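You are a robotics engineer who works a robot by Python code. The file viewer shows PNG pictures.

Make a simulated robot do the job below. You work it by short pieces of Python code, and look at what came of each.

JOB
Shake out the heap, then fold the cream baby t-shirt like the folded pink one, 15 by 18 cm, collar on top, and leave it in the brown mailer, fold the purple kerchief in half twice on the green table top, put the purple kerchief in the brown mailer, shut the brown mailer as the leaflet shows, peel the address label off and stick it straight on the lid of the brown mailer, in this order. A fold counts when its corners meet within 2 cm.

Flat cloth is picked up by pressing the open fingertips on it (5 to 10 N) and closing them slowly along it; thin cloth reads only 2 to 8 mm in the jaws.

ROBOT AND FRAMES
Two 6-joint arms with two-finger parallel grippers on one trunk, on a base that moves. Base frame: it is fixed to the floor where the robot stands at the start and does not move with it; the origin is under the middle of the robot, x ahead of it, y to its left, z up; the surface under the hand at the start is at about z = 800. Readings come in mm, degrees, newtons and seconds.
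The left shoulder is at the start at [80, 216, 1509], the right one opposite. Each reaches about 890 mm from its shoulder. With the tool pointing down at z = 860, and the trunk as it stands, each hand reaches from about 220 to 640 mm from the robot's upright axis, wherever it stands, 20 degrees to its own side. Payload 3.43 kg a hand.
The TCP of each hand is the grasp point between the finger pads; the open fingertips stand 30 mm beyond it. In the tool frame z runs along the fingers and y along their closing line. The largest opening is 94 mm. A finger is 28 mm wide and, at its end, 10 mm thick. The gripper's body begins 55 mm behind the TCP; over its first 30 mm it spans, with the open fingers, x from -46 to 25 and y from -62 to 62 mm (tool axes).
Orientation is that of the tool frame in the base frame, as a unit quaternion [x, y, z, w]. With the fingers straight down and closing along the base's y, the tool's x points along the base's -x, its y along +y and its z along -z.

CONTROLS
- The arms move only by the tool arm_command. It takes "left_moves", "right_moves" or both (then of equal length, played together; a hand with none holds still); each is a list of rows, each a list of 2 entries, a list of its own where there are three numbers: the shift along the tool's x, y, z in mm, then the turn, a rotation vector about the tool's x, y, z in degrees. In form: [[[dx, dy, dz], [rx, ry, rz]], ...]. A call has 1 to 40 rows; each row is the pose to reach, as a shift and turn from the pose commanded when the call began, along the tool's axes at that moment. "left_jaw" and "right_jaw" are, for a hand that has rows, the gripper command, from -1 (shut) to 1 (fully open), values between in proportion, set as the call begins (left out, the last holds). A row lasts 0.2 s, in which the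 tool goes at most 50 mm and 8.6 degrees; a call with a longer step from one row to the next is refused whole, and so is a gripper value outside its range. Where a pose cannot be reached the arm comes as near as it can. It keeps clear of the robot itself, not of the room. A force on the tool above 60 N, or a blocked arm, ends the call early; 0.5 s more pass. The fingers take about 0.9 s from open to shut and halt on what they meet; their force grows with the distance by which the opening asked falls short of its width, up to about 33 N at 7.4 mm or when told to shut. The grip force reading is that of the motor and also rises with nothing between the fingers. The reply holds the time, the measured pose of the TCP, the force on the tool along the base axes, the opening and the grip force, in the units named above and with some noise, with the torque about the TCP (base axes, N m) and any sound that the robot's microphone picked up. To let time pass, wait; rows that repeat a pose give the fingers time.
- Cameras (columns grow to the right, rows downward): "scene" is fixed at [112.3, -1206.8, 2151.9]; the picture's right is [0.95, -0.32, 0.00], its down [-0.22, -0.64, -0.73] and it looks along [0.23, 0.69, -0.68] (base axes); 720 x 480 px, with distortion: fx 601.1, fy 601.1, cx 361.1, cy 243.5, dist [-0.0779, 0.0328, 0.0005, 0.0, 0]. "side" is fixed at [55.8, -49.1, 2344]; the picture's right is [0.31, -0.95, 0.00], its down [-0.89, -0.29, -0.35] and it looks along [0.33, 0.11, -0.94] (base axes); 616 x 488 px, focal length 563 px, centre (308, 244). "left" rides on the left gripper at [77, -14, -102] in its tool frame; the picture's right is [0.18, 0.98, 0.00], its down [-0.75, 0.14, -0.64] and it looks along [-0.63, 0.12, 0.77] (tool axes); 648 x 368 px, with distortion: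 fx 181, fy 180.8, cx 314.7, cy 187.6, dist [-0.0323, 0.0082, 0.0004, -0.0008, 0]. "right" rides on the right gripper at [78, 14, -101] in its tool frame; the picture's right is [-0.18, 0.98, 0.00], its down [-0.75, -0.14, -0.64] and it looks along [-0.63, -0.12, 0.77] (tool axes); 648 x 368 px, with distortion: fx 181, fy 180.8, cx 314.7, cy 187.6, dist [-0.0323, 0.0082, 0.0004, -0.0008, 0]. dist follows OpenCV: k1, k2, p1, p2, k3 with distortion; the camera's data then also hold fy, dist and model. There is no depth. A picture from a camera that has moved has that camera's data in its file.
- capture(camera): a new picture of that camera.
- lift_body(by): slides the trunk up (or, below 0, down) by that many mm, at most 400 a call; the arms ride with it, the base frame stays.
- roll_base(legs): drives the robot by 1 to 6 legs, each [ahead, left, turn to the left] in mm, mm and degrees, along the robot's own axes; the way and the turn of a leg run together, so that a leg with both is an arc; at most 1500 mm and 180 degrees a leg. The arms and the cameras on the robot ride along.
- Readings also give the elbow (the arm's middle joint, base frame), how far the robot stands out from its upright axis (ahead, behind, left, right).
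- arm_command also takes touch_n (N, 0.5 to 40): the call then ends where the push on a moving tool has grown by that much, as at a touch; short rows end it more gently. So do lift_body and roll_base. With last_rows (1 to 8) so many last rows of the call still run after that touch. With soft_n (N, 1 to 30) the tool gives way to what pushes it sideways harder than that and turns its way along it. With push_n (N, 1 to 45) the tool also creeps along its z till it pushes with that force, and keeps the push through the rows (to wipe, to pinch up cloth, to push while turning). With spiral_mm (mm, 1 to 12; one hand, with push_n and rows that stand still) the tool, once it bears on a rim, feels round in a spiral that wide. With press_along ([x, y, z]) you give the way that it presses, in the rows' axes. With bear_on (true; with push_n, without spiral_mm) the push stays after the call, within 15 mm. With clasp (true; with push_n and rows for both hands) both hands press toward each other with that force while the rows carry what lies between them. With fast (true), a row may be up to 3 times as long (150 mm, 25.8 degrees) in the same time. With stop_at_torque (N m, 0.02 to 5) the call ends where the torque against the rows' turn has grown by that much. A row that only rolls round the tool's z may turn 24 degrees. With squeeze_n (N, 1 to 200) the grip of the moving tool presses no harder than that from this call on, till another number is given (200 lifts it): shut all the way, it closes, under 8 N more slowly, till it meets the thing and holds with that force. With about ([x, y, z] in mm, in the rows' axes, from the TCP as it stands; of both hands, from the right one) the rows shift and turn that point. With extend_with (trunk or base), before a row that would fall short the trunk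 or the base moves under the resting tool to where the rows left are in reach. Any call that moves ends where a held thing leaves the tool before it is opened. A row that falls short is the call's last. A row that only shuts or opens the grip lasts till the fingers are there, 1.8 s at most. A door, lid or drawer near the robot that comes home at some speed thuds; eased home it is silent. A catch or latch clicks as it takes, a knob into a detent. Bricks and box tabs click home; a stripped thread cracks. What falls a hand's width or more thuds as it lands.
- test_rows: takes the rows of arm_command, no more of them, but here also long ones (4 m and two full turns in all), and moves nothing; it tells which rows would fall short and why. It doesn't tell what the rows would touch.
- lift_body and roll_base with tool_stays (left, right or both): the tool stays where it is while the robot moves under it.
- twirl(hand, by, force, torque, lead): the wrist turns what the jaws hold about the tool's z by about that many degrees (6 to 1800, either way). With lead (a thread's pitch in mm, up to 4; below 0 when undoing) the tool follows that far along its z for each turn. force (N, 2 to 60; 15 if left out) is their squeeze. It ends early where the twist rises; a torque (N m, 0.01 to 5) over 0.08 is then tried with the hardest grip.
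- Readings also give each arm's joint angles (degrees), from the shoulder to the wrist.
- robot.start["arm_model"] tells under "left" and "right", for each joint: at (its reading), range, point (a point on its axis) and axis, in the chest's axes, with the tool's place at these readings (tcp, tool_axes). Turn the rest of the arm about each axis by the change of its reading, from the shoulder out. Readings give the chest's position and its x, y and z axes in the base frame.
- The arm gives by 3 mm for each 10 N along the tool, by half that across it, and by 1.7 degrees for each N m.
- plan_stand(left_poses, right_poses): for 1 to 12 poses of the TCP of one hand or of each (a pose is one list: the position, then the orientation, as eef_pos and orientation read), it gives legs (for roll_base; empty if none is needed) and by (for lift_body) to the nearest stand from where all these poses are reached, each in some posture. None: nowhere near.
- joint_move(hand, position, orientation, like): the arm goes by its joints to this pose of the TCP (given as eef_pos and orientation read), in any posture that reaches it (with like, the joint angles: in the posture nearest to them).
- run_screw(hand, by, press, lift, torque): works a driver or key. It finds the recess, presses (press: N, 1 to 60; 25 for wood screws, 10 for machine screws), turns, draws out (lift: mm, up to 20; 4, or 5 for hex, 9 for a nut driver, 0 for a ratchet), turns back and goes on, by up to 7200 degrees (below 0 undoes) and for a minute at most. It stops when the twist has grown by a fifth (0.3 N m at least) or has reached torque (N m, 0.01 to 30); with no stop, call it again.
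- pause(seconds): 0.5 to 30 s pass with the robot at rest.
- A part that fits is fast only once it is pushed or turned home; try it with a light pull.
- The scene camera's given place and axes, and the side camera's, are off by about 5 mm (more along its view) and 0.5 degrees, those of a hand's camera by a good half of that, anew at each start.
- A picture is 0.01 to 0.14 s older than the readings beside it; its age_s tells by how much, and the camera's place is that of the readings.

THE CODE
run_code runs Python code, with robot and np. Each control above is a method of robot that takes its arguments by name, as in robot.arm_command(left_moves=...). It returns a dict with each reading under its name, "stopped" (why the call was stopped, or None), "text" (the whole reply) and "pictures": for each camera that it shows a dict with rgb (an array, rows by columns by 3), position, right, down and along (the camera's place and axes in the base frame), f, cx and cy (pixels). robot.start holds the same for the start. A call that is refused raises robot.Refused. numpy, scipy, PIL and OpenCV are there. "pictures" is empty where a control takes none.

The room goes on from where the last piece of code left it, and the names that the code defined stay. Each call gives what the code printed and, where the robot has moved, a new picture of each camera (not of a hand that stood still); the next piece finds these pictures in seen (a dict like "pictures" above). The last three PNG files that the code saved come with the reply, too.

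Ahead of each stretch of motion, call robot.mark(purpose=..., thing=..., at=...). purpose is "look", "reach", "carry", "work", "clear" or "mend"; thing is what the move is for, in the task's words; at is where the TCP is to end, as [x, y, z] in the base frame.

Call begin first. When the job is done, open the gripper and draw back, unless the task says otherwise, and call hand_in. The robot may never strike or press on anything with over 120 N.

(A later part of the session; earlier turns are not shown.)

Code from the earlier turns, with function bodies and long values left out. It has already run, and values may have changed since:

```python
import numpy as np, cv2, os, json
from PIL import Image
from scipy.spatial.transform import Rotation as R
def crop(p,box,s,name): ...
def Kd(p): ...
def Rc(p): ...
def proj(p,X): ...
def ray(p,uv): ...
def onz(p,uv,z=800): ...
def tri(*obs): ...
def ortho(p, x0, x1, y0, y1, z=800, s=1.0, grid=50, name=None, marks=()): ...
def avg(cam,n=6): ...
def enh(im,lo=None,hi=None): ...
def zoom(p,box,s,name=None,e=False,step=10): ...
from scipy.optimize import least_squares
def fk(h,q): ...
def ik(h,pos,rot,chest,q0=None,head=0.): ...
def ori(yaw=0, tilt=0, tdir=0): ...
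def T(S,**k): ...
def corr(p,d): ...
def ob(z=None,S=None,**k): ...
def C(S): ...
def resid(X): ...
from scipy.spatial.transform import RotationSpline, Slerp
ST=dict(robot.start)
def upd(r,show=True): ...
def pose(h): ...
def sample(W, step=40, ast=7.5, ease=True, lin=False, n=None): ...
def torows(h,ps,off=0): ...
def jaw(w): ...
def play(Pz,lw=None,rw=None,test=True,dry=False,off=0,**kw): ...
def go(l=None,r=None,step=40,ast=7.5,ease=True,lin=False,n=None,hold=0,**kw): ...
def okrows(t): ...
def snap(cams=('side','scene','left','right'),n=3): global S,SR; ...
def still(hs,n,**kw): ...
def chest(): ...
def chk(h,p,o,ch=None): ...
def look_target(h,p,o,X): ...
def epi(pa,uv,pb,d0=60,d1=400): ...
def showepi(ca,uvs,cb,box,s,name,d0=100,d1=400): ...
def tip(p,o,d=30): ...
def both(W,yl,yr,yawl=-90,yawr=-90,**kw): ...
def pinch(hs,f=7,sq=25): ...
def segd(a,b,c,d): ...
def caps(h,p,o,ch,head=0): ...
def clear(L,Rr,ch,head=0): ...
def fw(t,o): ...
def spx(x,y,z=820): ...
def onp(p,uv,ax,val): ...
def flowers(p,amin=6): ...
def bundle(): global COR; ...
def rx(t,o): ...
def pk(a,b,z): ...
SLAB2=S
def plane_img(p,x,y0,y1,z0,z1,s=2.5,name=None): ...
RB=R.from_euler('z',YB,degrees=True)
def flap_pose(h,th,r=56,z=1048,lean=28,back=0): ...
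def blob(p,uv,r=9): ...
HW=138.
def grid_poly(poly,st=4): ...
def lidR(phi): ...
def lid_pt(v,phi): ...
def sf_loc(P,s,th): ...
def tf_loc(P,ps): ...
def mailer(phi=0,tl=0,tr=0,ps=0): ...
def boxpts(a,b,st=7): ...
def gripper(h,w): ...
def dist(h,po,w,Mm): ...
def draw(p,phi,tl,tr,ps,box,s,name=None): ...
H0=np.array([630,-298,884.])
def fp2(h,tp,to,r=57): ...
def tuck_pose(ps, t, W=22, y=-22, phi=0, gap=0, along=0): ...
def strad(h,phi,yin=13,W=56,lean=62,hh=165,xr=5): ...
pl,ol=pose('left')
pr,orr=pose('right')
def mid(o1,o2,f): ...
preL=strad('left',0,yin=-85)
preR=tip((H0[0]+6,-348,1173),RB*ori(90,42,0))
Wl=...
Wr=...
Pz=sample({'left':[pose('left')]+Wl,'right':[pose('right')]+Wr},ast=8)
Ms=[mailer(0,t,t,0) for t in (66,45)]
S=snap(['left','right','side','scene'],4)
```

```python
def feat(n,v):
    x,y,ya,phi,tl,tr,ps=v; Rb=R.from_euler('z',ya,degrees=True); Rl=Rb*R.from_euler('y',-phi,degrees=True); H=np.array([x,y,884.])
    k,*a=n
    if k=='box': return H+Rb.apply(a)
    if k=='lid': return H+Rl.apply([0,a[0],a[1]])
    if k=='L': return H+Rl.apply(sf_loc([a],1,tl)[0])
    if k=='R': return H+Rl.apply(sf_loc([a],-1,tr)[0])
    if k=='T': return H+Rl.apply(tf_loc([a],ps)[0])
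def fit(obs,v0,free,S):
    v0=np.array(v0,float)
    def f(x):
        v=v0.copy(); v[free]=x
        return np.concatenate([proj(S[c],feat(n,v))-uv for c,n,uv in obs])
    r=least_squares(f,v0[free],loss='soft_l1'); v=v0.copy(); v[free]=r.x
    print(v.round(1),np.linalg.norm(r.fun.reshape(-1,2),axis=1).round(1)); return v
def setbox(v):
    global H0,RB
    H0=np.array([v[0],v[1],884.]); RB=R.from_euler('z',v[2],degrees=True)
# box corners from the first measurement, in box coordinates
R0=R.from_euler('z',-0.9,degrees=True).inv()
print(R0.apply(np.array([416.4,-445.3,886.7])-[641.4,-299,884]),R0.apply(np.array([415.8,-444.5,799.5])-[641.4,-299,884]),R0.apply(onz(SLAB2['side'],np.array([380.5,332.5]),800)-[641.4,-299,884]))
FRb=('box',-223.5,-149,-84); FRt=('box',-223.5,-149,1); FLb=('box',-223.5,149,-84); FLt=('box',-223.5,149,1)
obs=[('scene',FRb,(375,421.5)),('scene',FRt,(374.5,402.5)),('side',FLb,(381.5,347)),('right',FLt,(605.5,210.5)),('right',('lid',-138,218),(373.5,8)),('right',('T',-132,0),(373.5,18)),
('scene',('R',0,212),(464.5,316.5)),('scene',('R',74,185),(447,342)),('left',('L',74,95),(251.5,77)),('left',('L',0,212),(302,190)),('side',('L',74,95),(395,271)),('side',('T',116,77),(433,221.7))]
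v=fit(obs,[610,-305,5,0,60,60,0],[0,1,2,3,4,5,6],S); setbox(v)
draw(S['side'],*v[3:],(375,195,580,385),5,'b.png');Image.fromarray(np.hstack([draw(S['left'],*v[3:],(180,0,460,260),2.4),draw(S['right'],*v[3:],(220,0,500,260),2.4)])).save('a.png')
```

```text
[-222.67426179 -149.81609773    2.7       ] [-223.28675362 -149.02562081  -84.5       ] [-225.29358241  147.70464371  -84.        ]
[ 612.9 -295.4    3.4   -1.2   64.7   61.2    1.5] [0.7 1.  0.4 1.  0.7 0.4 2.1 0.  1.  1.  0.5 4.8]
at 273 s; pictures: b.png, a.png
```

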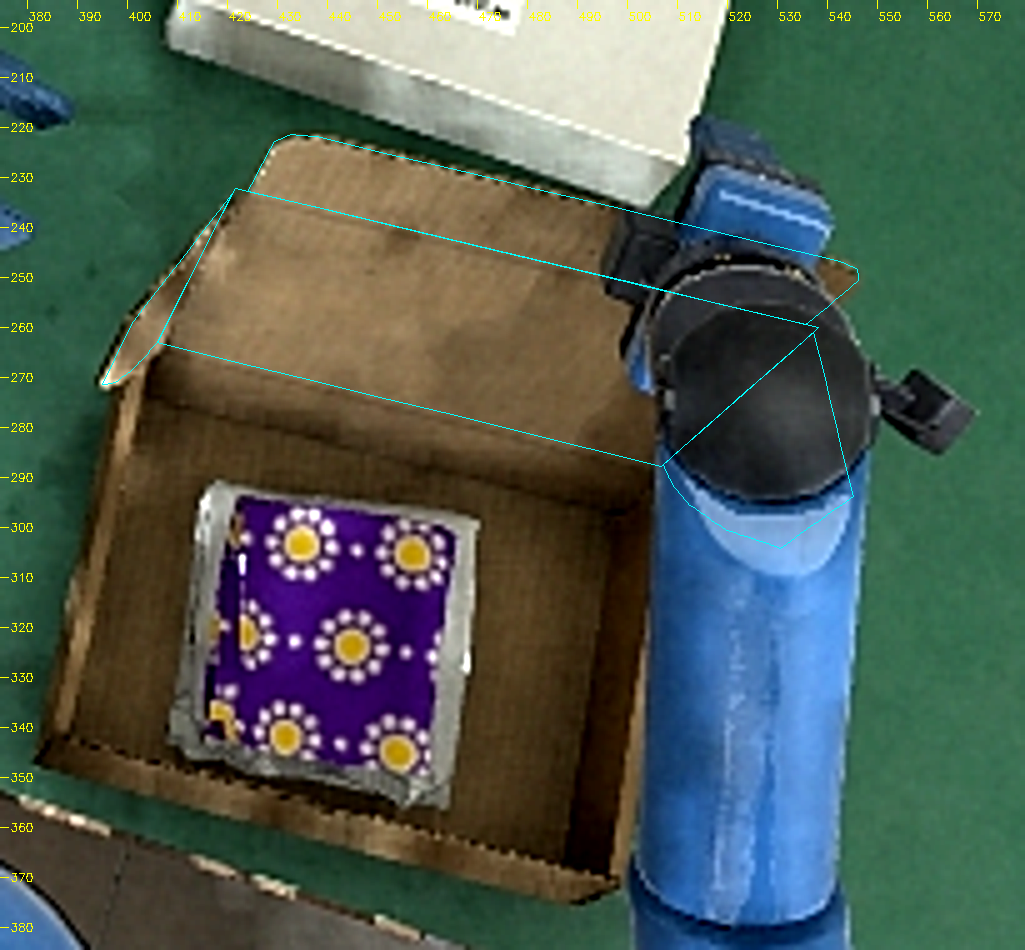

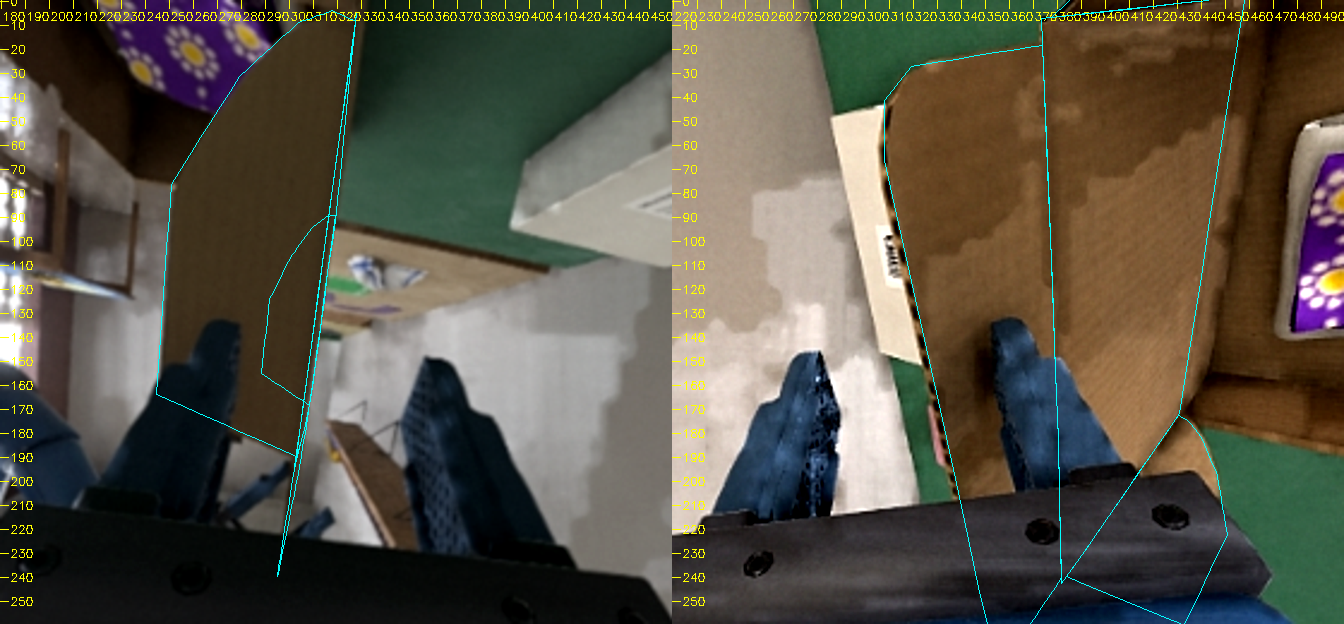

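```python
robot.mark(purpose='work',thing='brown mailer',at=[556,-349,1140])
P=[tuck_pose(0,35,W=28,y=-50,gap=1.5)]
Pz=sample({'right':[pose('right')]+P},n=3)
Pz['right']+=[tuck_pose(ps,t,W=28,y=-50,gap=g) for ps,t,g in ((4,39,.5),(11,46,0),(19,54,-.5),(27,62,-1),(35,70,-1),(44,77,-1),(53,83,-1))]
play(Pz,rw=28)
S=snap(['left','right','side','scene'],3)
draw(S['side'],0,63,61,53,(375,195,580,385),4,'b.png');Image.fromarray(np.hstack([draw(S['left'],0,63,61,53,(180,0,460,260),2.4),draw(S['right'],0,63,61,53,(220,0,500,260),2.4)])).save('a.png');print(ST['right_torque'])
```

```text
t=275.7 stop=None
 l [ 610.8  -41.7 1062.8] F[-2.8 -1.2 -0.4] w=56.0 g=0.1 q=[  23.   33.    0.   56.   59. -111. -104.]
 r [ 553.7 -349.2 1138.4] F[-1.9  0.4  6.6] w=28.3 g=3.6 q=[-34. -13.   0. 116. -59. -37. -33.]
[0.14, 0.04, -0.24]
at 276 s; pictures: scene, right, side, b.png, a.png
```

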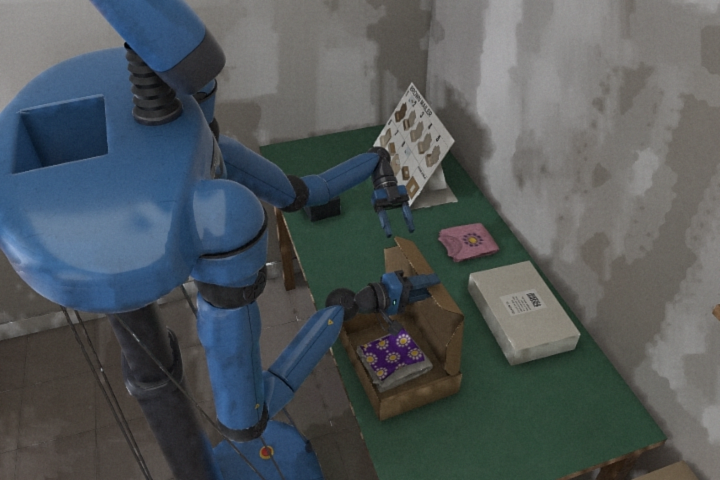

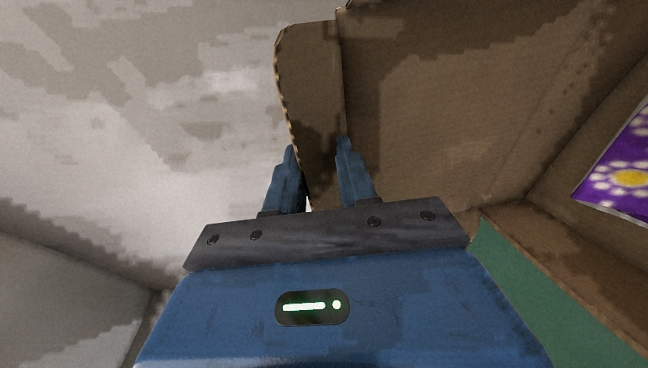

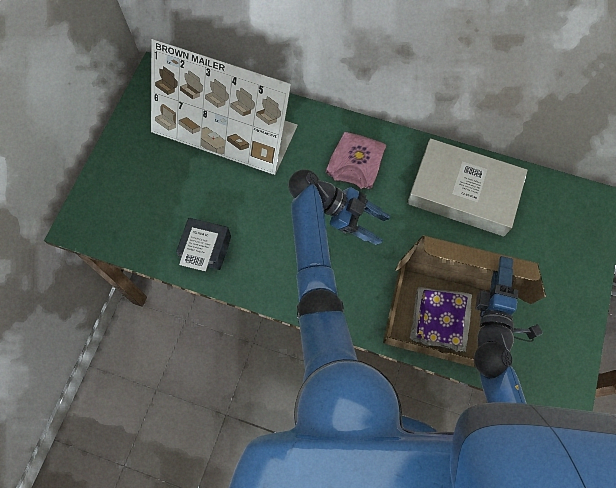

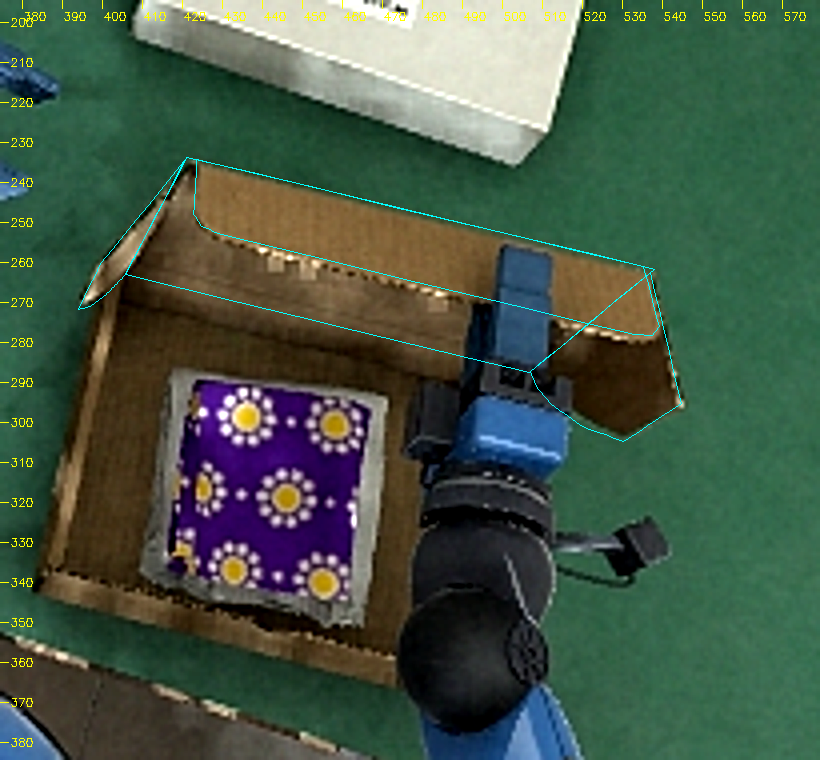

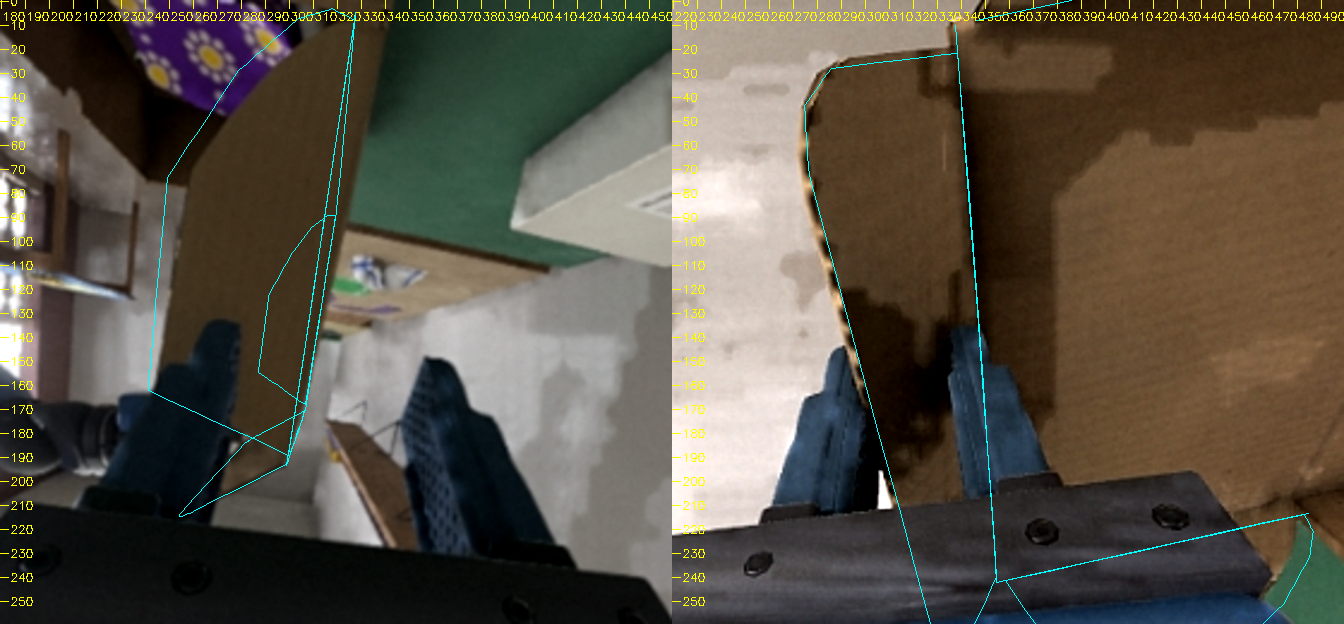

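```python
robot.mark(purpose='work',thing='brown mailer',at=[552,-349,1055])
play({'right':[tuck_pose(ps,t,W=28,y=-50,gap=-1) for ps,t in ((60,88),(70,93),(81,98),(92,103),(103,108),(112,112),(119,115),(121,116))]})
S=snap(['left','right','side','scene'],3)
draw(S['side'],0,63,61,120,(375,195,580,385),4,'b.png');Image.fromarray(np.hstack([draw(S['left'],0,63,61,120,(180,0,460,260),2.4),draw(S['right'],0,63,61,120,(220,0,500,260),2.4)])).save('a.png');print(ST['right_torque'])
```

```text
t=277.1 stop=stopped in row 3 (right hand): the held thing left the tool; the commanded pose is now the measured one
 l [ 611.2  -41.3 1062.5] F[-3.3 -1.4 -0.1] w=56.0 g=0.0 q=[  23.   33.    0.   56.   59. -111. -104.]
 r [ 545.7 -349.2 1105.4] F[-1.9  2.5  2.6] w=28.0 g=1.8 q=[ -35.  -14.    0.  103. -103.  -33.   12.]
  ! stopped in row 3 (right hand): the held thing left the tool; the commanded pose is now the measured one
[0.22, -0.13, -0.32]
at 277 s; pictures: scene, right, side, b.png, a.png
```

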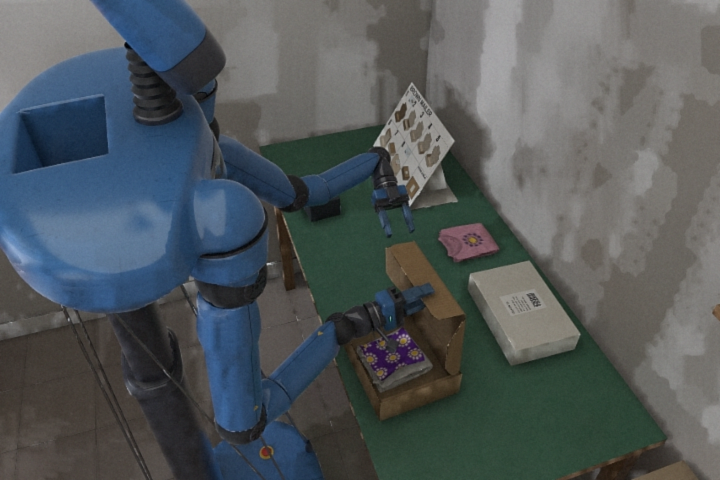

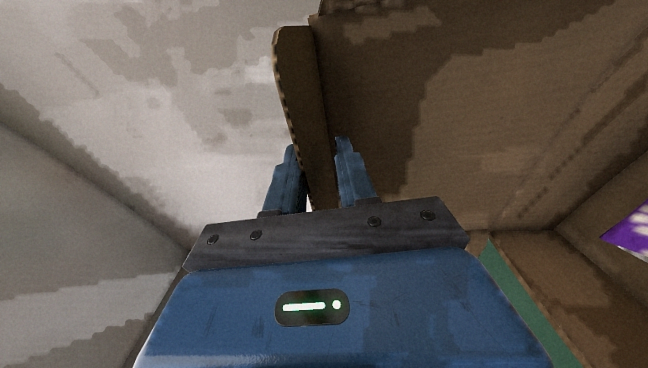

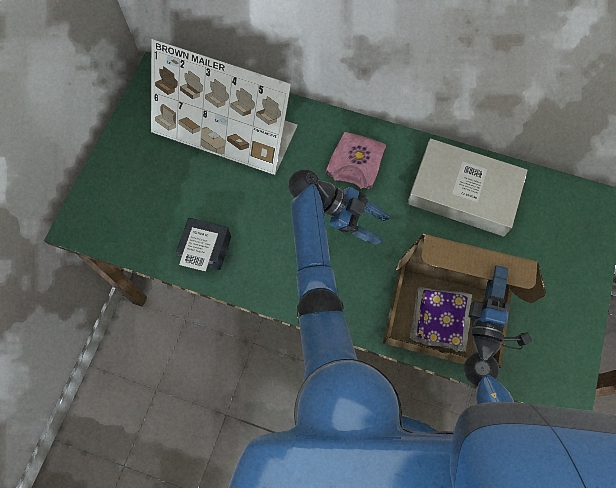

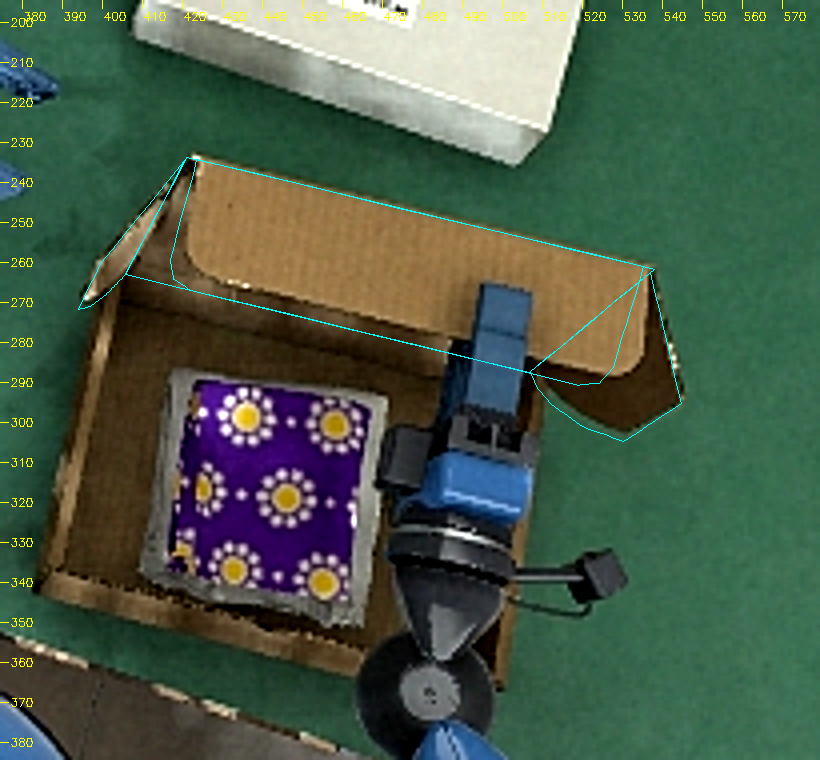

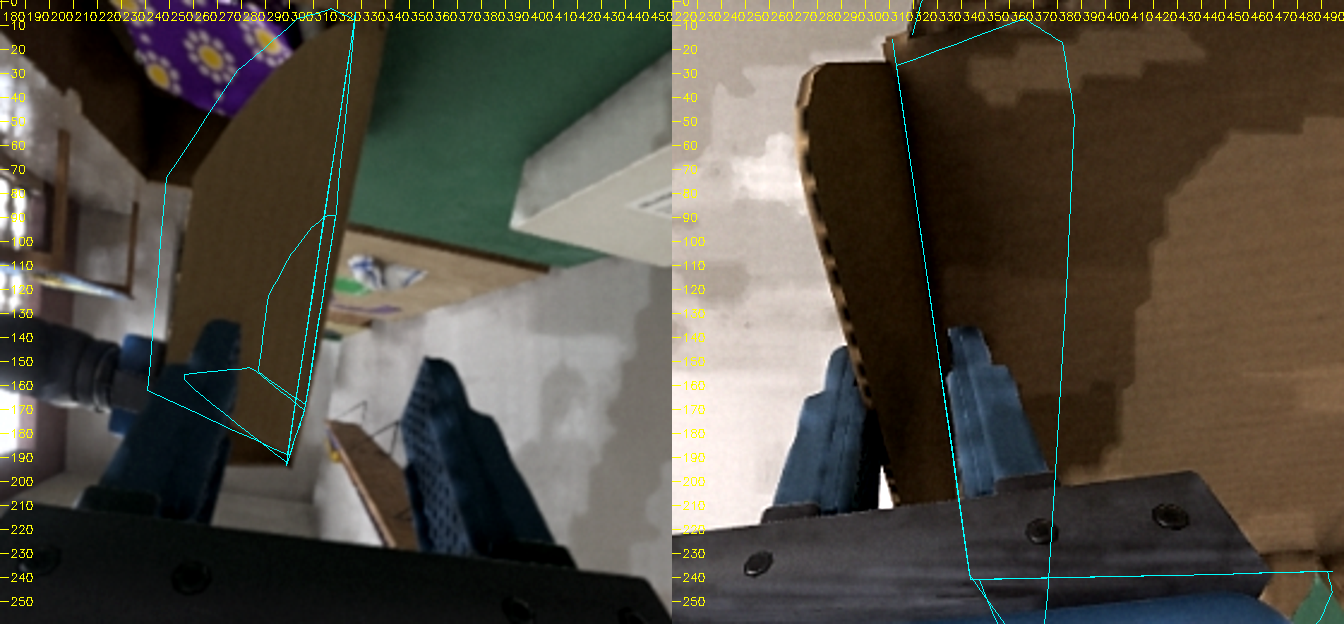

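```python
robot.mark(purpose='work',thing='brown mailer',at=[552,-349,1055])
play({'right':[tuck_pose(ps,t,W=28,y=-50,gap=-1) for ps,t in ((87,100),(97,104),(107,108),(115,111),(120,113),(121,113))]})
S=snap(['left','right','side','scene'],3)
draw(S['side'],0,63,61,120,(375,195,580,385),4,'b.png');Image.fromarray(np.hstack([draw(S['left'],0,63,61,120,(180,0,460,260),2.4),draw(S['right'],0,63,61,120,(220,0,500,260),2.4)])).save('a.png');print(ST['right_torque'])
```

```text
t=278.8 stop=None
 l [ 610.7  -41.2 1062.7] F[-3.3 -2.2  0.2] w=56.0 g=0.1 q=[  23.   33.    0.   56.   59. -111. -104.]
 r [ 557.9 -349.  1052.5] F[-1.5  2.1  5.3] w=28.3 g=2.8 q=[ -32.   -4.    0.   72. -146.  -54.   55.]
[0.21, -0.37, -0.32]
at 279 s; pictures: scene, right, side, b.png, a.png
```

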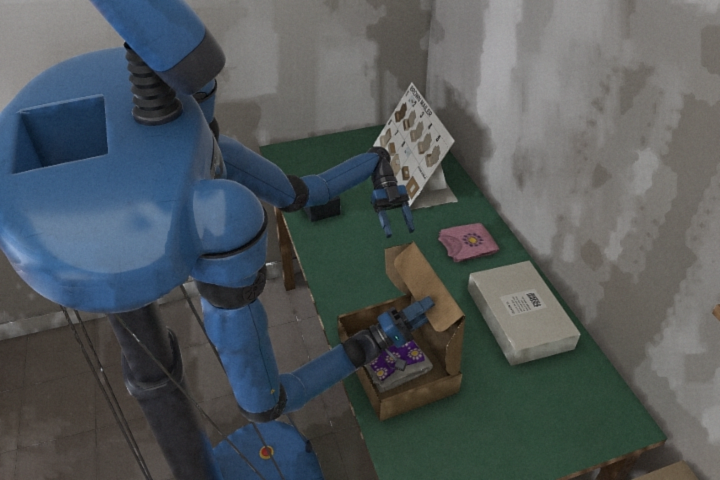

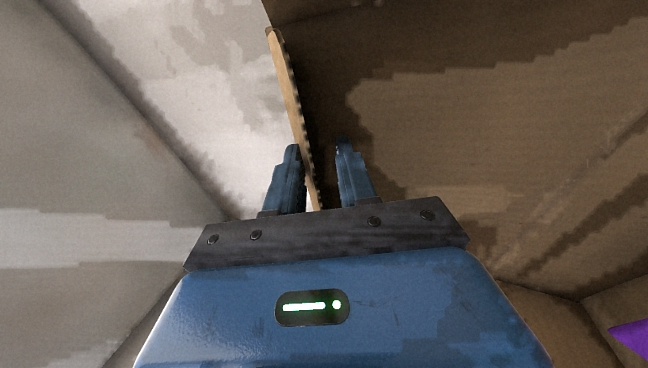

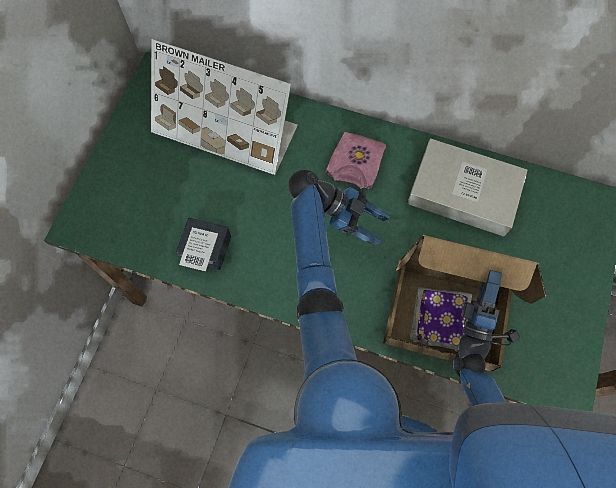

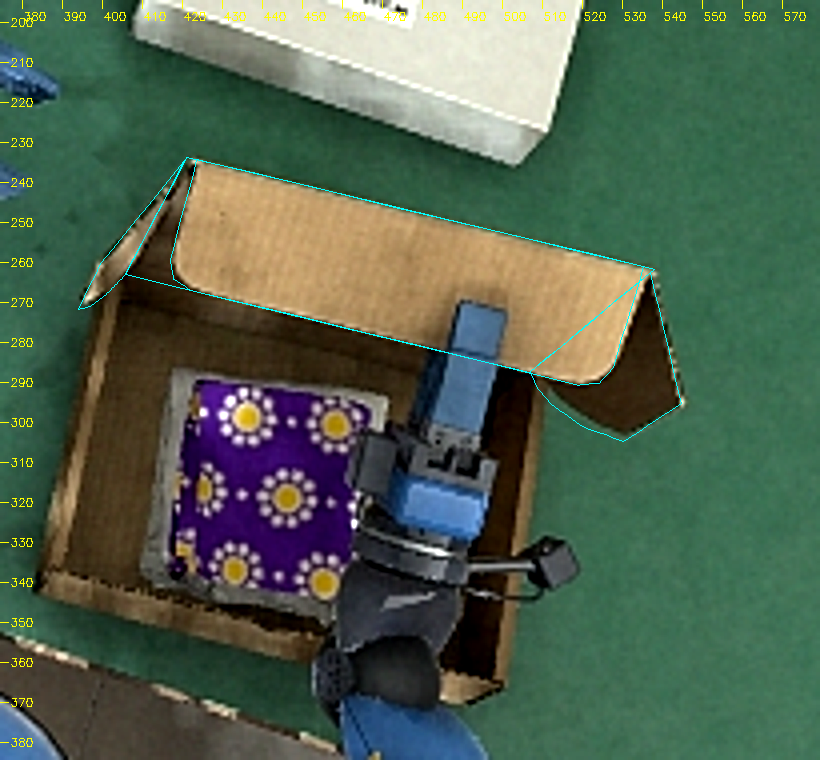

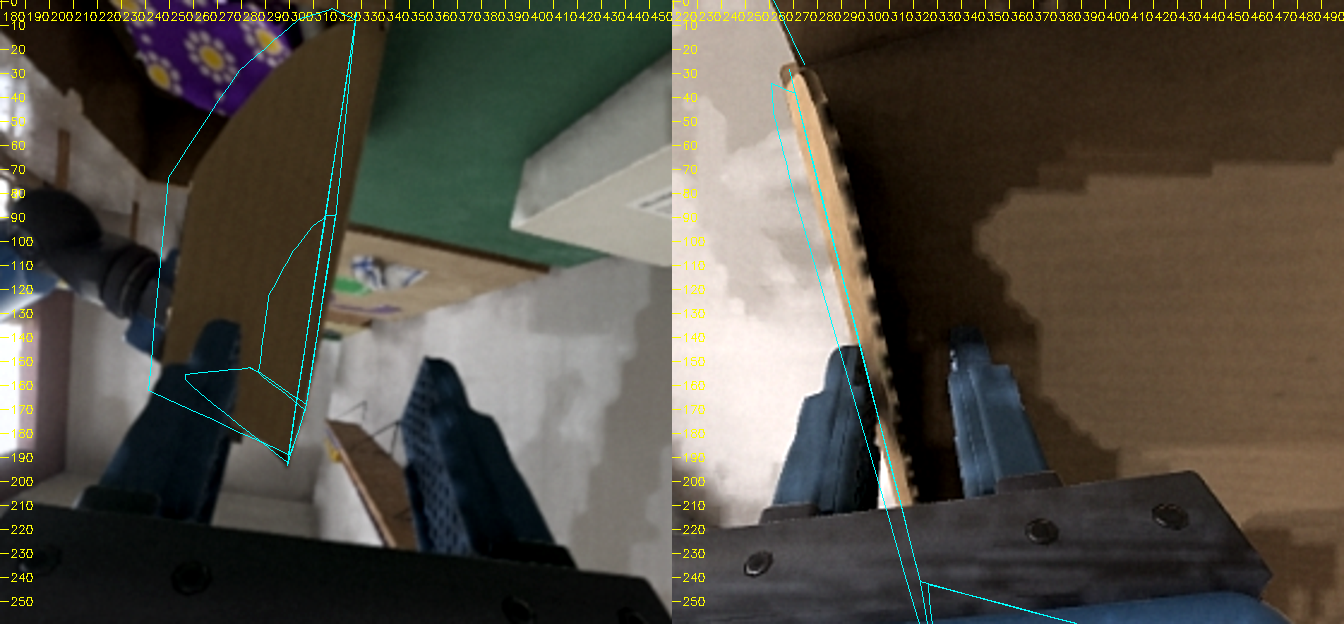

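```python
W1=[tuck_pose(ps,t,W=28,y=-50,gap=g) for ps,t,g in ((100,100,0),(76,86,0),(54,72,1))]
p3,o3=W1[-1]
setbox([625,-293,3]); preR=strad('right',2,yin=-80)
Wr=W1+[(p3-o3.apply([0,0,48])+[0,-15,0],mid(o3,preR[1],.12)),(np.array([515,-480,1130.]),mid(o3,preR[1],.55)),(np.array([565,-535,1080.]),mid(o3,preR[1],.88)),preR]
Pz=sample({'right':[pose('right')]+Wr},ast=8.2,step=45); Mm=mailer(3,63,61,60)
for b in Pz['right']: print(b[0].round(),dist('right',b,28,Mm)[:40])
robot.mark(purpose='reach',thing='brown mailer',at=[round(x) for x in preR[0]])
play(Pz)
S=snap(['left','right','side','scene'],4)
draw(S['side'],3,63,61,60,(375,195,580,385),5,'b.png');Image.fromarray(np.hstack([draw(S['left'],3,63,61,60,(200,0,400,240),3.2),draw(S['right'],3,63,61,60,(240,0,440,240),3.2)])).save('a.png');draw(S['scene'],3,63,61,60,(335,220,495,430),5,'c.png');
```

```text
[ 553. -349. 1059.] fing-tuck 29 fing-lid 30 body-tuck 77
[ 546. -350. 1074.] fing-tuck 20 fing-lid 39 body-tuck 69
[ 544. -350. 1090.] fing-tuck 7 fing-lid 42 body-tuck 62
[ 543. -350. 1108.] fing-tuck 1 fing-lid 44 body-tuck 57
[ 549. -349. 1124.] fing-tuck 2 fing-lid 41 body-tuck 51
[ 550. -350. 1138.] fing-tuck 8 fing-lid 44 body-tuck 53
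[ 512. -362. 1149.] fing-tuck 12 fing-lid 85 body-tuck 90
[ 508. -380. 1150.] fing-tuck 12 fing-lid 88 body-tuck 92
[ 508. -402. 1147.] fing-tuck 9 fing-lid 84 fing-R 86
[ 510. -428. 1143.] fing-tuck 9 fing-R 71 fing-lid 79
[ 512. -453. 1138.] fing-tuck 13 fing-R 57 fing-lid 78
[ 514. -475. 1132.] fing-tuck 27 fing-R 50 fing-lid 81
[ 519. -492. 1124.] fing-tuck 41 fing-R 42 fing-lid 82
[ 529. -509. 1111.] fing-R 36 fing-tuck 55 fing-lid 80
[ 544. -523. 1096.] fing-R 34 fing-tuck 71 fing-lid 78
[ 563. -534. 1081.] fing-R 33 fing-lid 78 fing-tuck 83
[ 591. -542. 1069.] fing-R 40 fing-lid 78 fing-tuck 90
[ 609. -545. 1062.] fing-R 49 fing-lid 80 fing-tuck 95
t=283.4 stop=None
 l [ 612.1  -41.3 1062. ] F[-3.6 -1.3  1.4] w=56.0 g=0.1 q=[  23.   33.    0.   56.   59. -111. -104.]
 r [ 611.  -545.5 1059.3] F[-1.4  3.7 -1.2] w=27.6 g=0.2 q=[  24.   31.    0.   59.   59. -112. -105.]
at 283 s; pictures: scene, right, side, b.png, a.png, c.png
```

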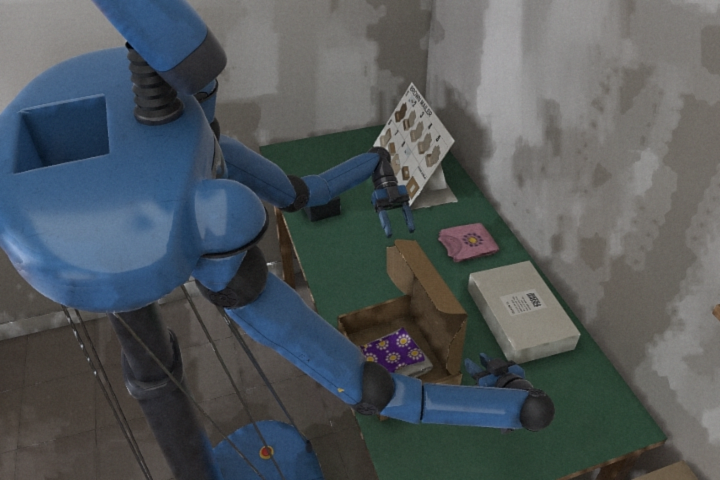

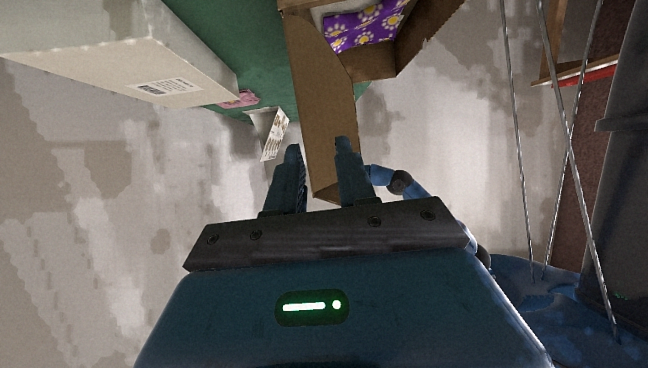

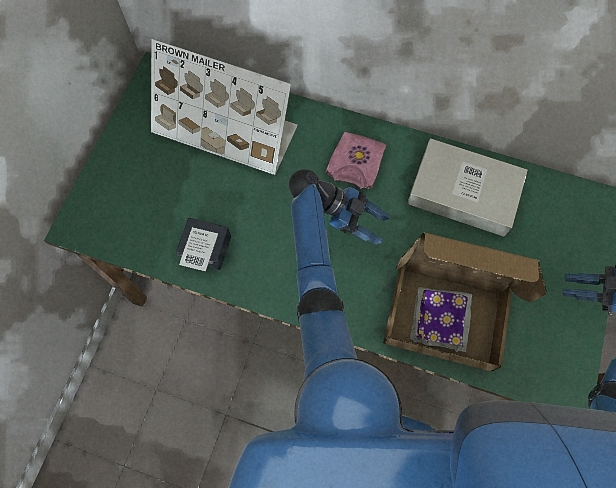

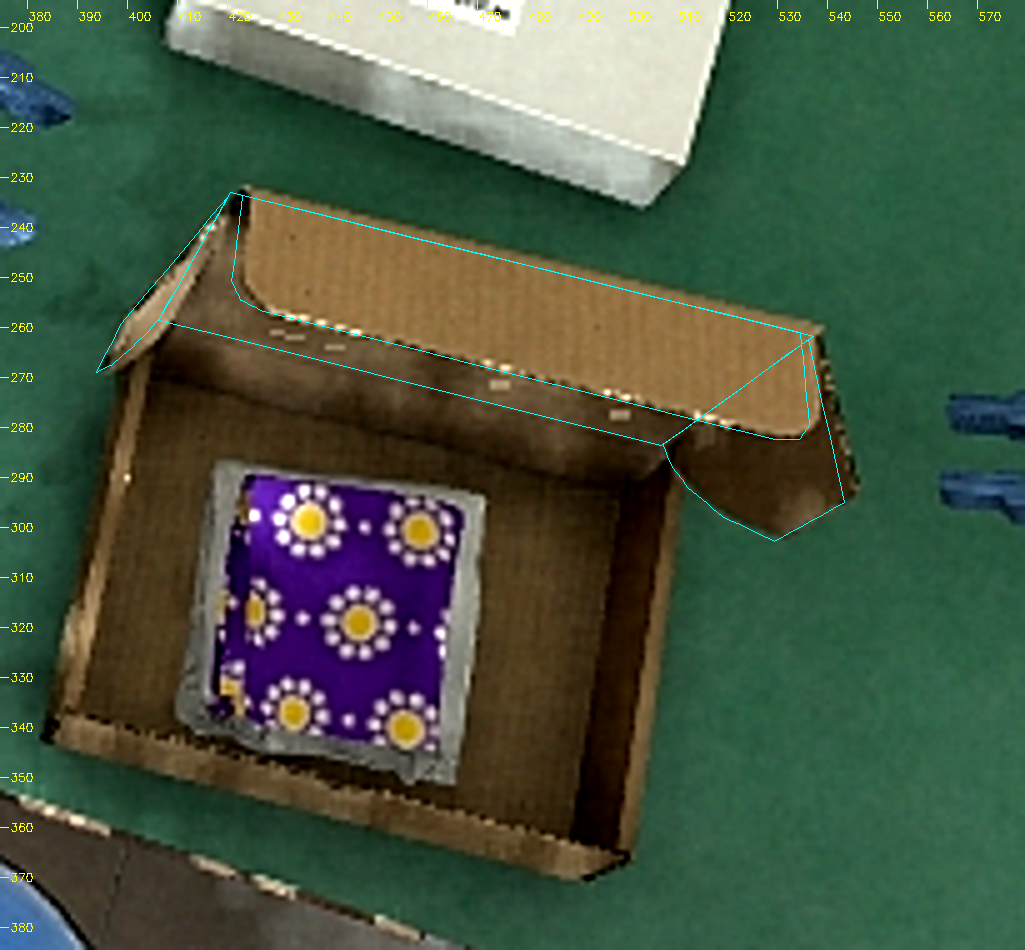

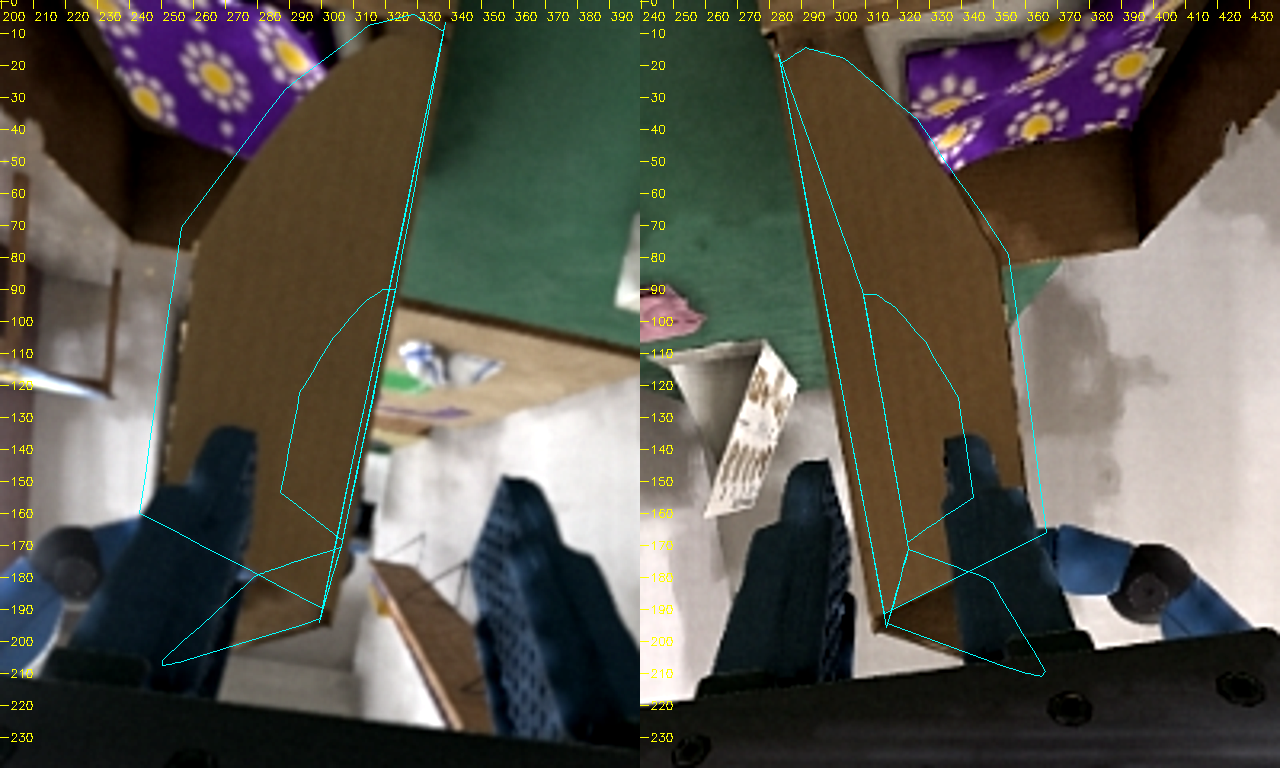

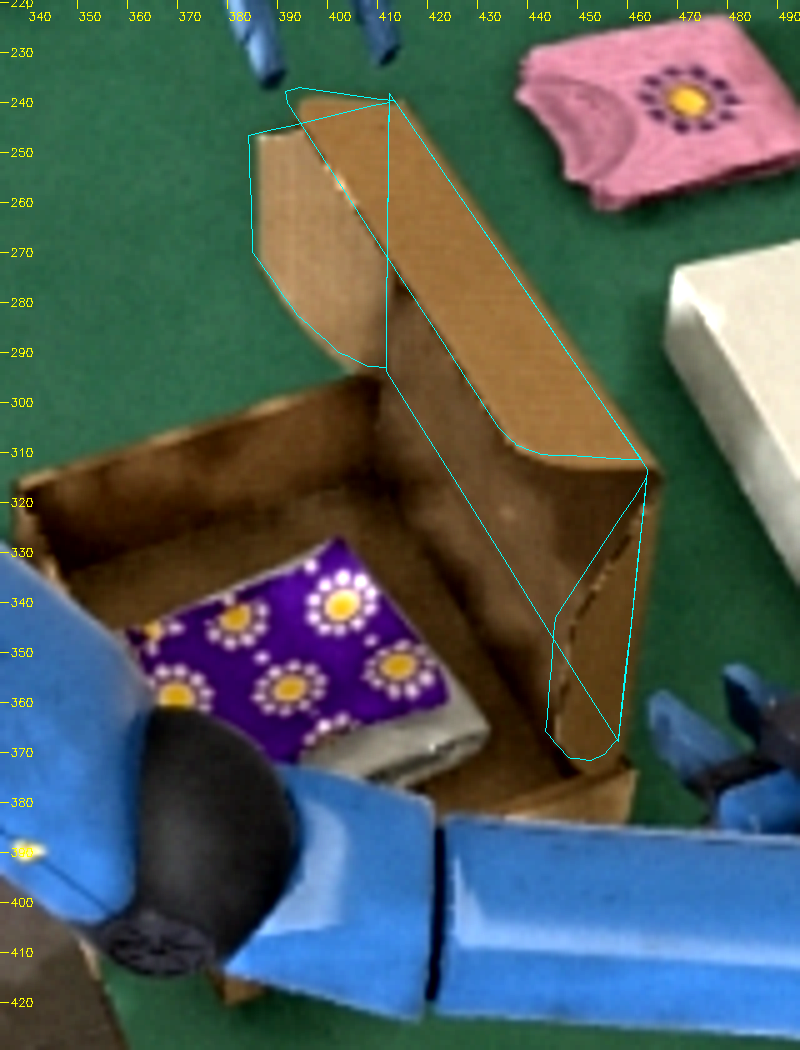

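```python
obs=[('side',FLb,(383,343)),('side',FRb,(491,371)),('side',FRt,(500.5,366)),('scene',FLt,(337.3,316.3)),('scene',('box',0,-149,0),(462,373)),
('side',('R',74,185),(546.5,293.5)),('scene',('R',74,185),(449,343.5)),('scene',('L',74,185),(386.3,247)),('left',('L',74,95),(260.5,76)),('right',('R',74,95),(352.5,81)),
('left',('lid',138,218),(301.5,194)),('right',('lid',-138,218),(314,196)),('side',('lid',-138,218),(539,260.5)),('scene',('lid',-138,218),(466.5,314)),('side',('T',-116,77),(532,282.3)),('side',('T',116,77),(429,257))]
v=fit(obs,[625,-297,3,3,63,61,60],[0,1,2,3,4,5,6],S); setbox(v)
draw(S['side'],*v[3:],(375,195,580,385),5,'b.png');Image.fromarray(np.hstack([draw(S['left'],*v[3:],(200,0,400,240),3.2),draw(S['right'],*v[3:],(240,0,440,240),3.2)])).save('a.png')
```

```text
[ 625.4 -297.9    3.1    1.8   63.5   60.2   64.3] [0.6 0.3 0.6 1.7 0.8 0.2 0.5 0.3 2.  2.3 1.1 1.5 0.7 0.5 0.6 0.3]
at 283 s; pictures: b.png, a.png
```

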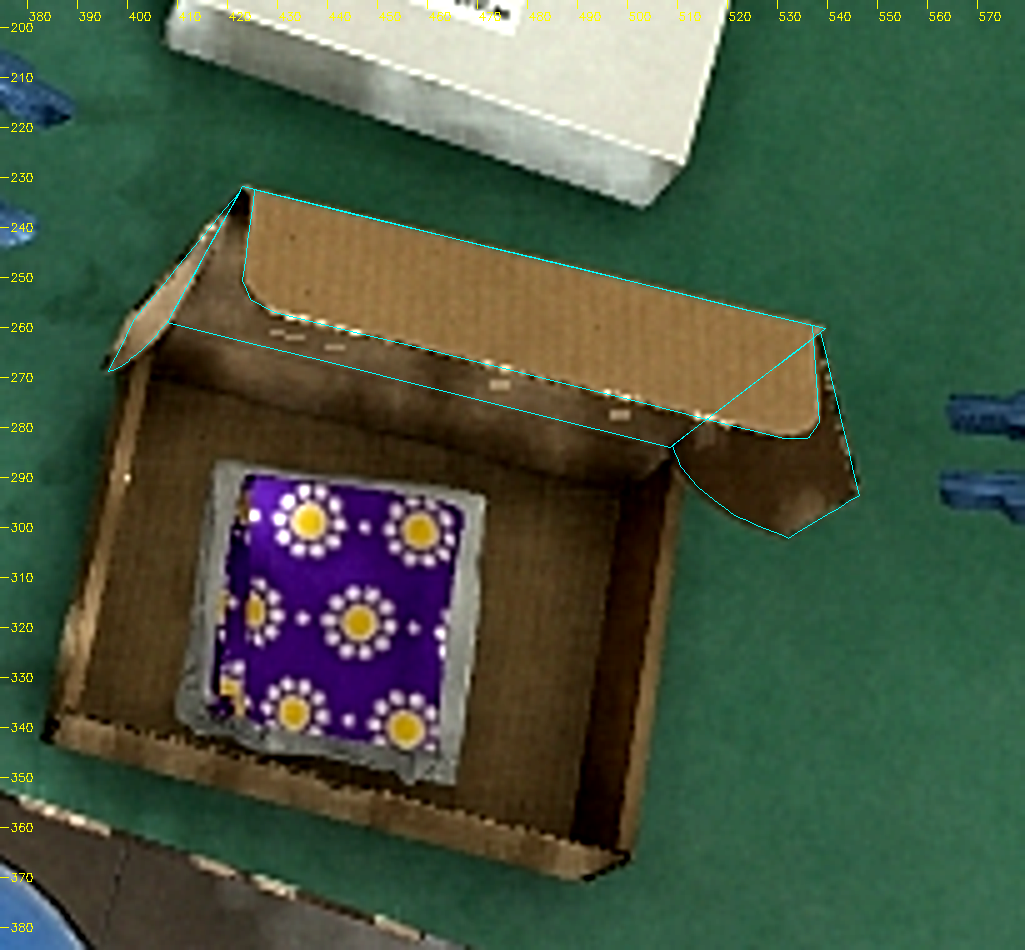

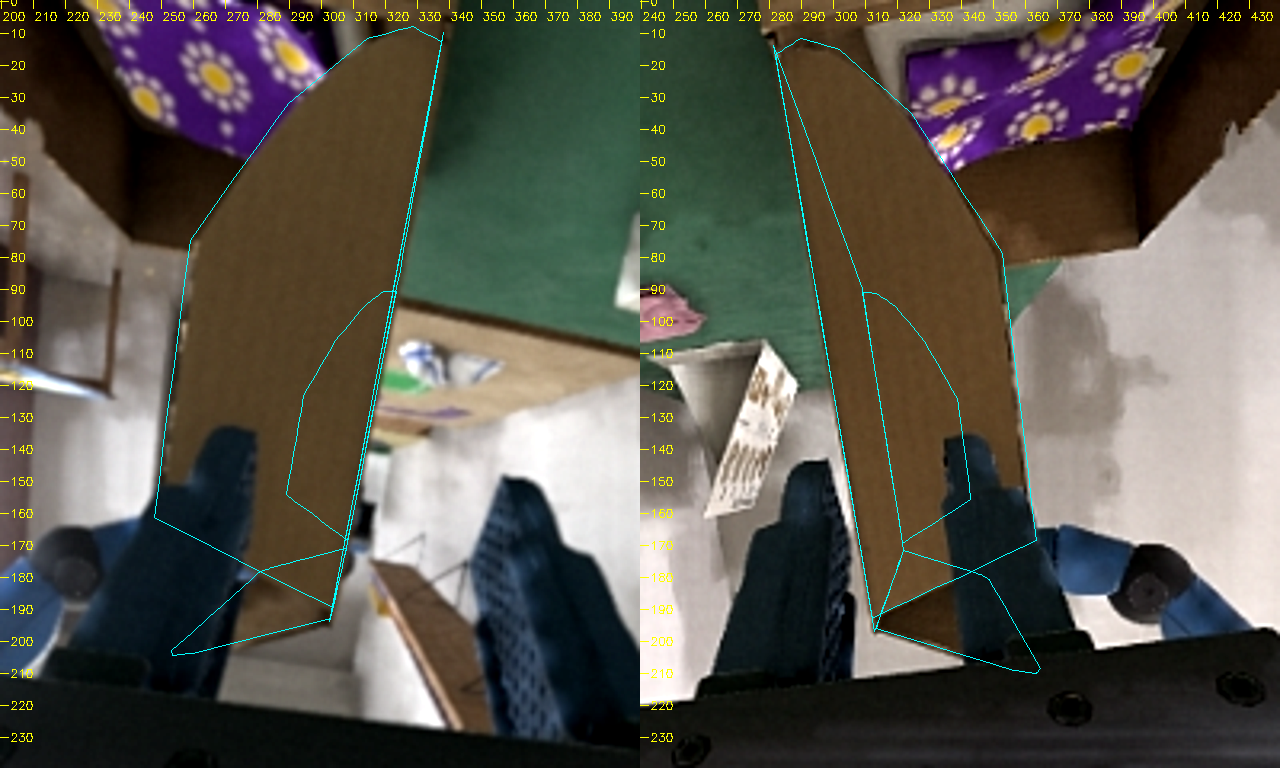

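```python
def strad(h,phi,yin=13,W=56,lean=62,hh=165,xr=5,rot=None):
    s=1 if h=='left' else -1
    o=lidR(phi if rot is None else rot)*ori(-90*s,lean,-90*s)
    c=np.array([xr-W/2,s*(HW-yin+14*np.cos(np.radians(lean))),hh])
    return tip(lid_pt(c,phi),o)
seq=[(-68,14),(-48,14),(-30,13),(-17,9.5),(-5,7),(5,6.5),(11,7),(13,7)]
Pz={h:[strad(h,1.8,yin=y,xr=x,hh=168) for y,x in seq] for h in ('left','right')}
print([np.linalg.norm(Pz[h][0][0]-pose(h)[0]).round() for h in Pz],[np.degrees((Pz[h][0][1]*pose(h)[1].inv()).magnitude()).round() for h in Pz])
robot.mark(purpose='work',thing='brown mailer',at=[round(x) for x in Pz['left'][-1][0]])
play(Pz,lw=56,rw=56)
S=snap(['left','right','side','scene'],3)
draw(S['side'],1.8,104,104,64,(375,195,580,385),4,'b.png');Image.fromarray(np.hstack([draw(S['left'],1.8,104,104,64,(200,0,400,240),3.2),draw(S['right'],1.8,104,104,64,(240,0,440,240),3.2)])).save('a.png')
```

```text
[np.float64(27.0), np.float64(13.0)] [np.float64(4.0), np.float64(0.0)]
t=285.2 stop=None
 l [ 589.4 -140.5 1065.3] F[-3.9  1.   0.4] w=56.3 g=0.9 q=[  14.   19.    0.   78.   63. -104.  -91.]
 r [ 606.6 -457.9 1064.9] F[-1.4  0.9 -0.9] w=56.3 g=0.3 q=[  15.   24.    0.   70.   62. -107.  -96.]
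at 285 s; pictures: scene, right, left, side, b.png, a.png
```

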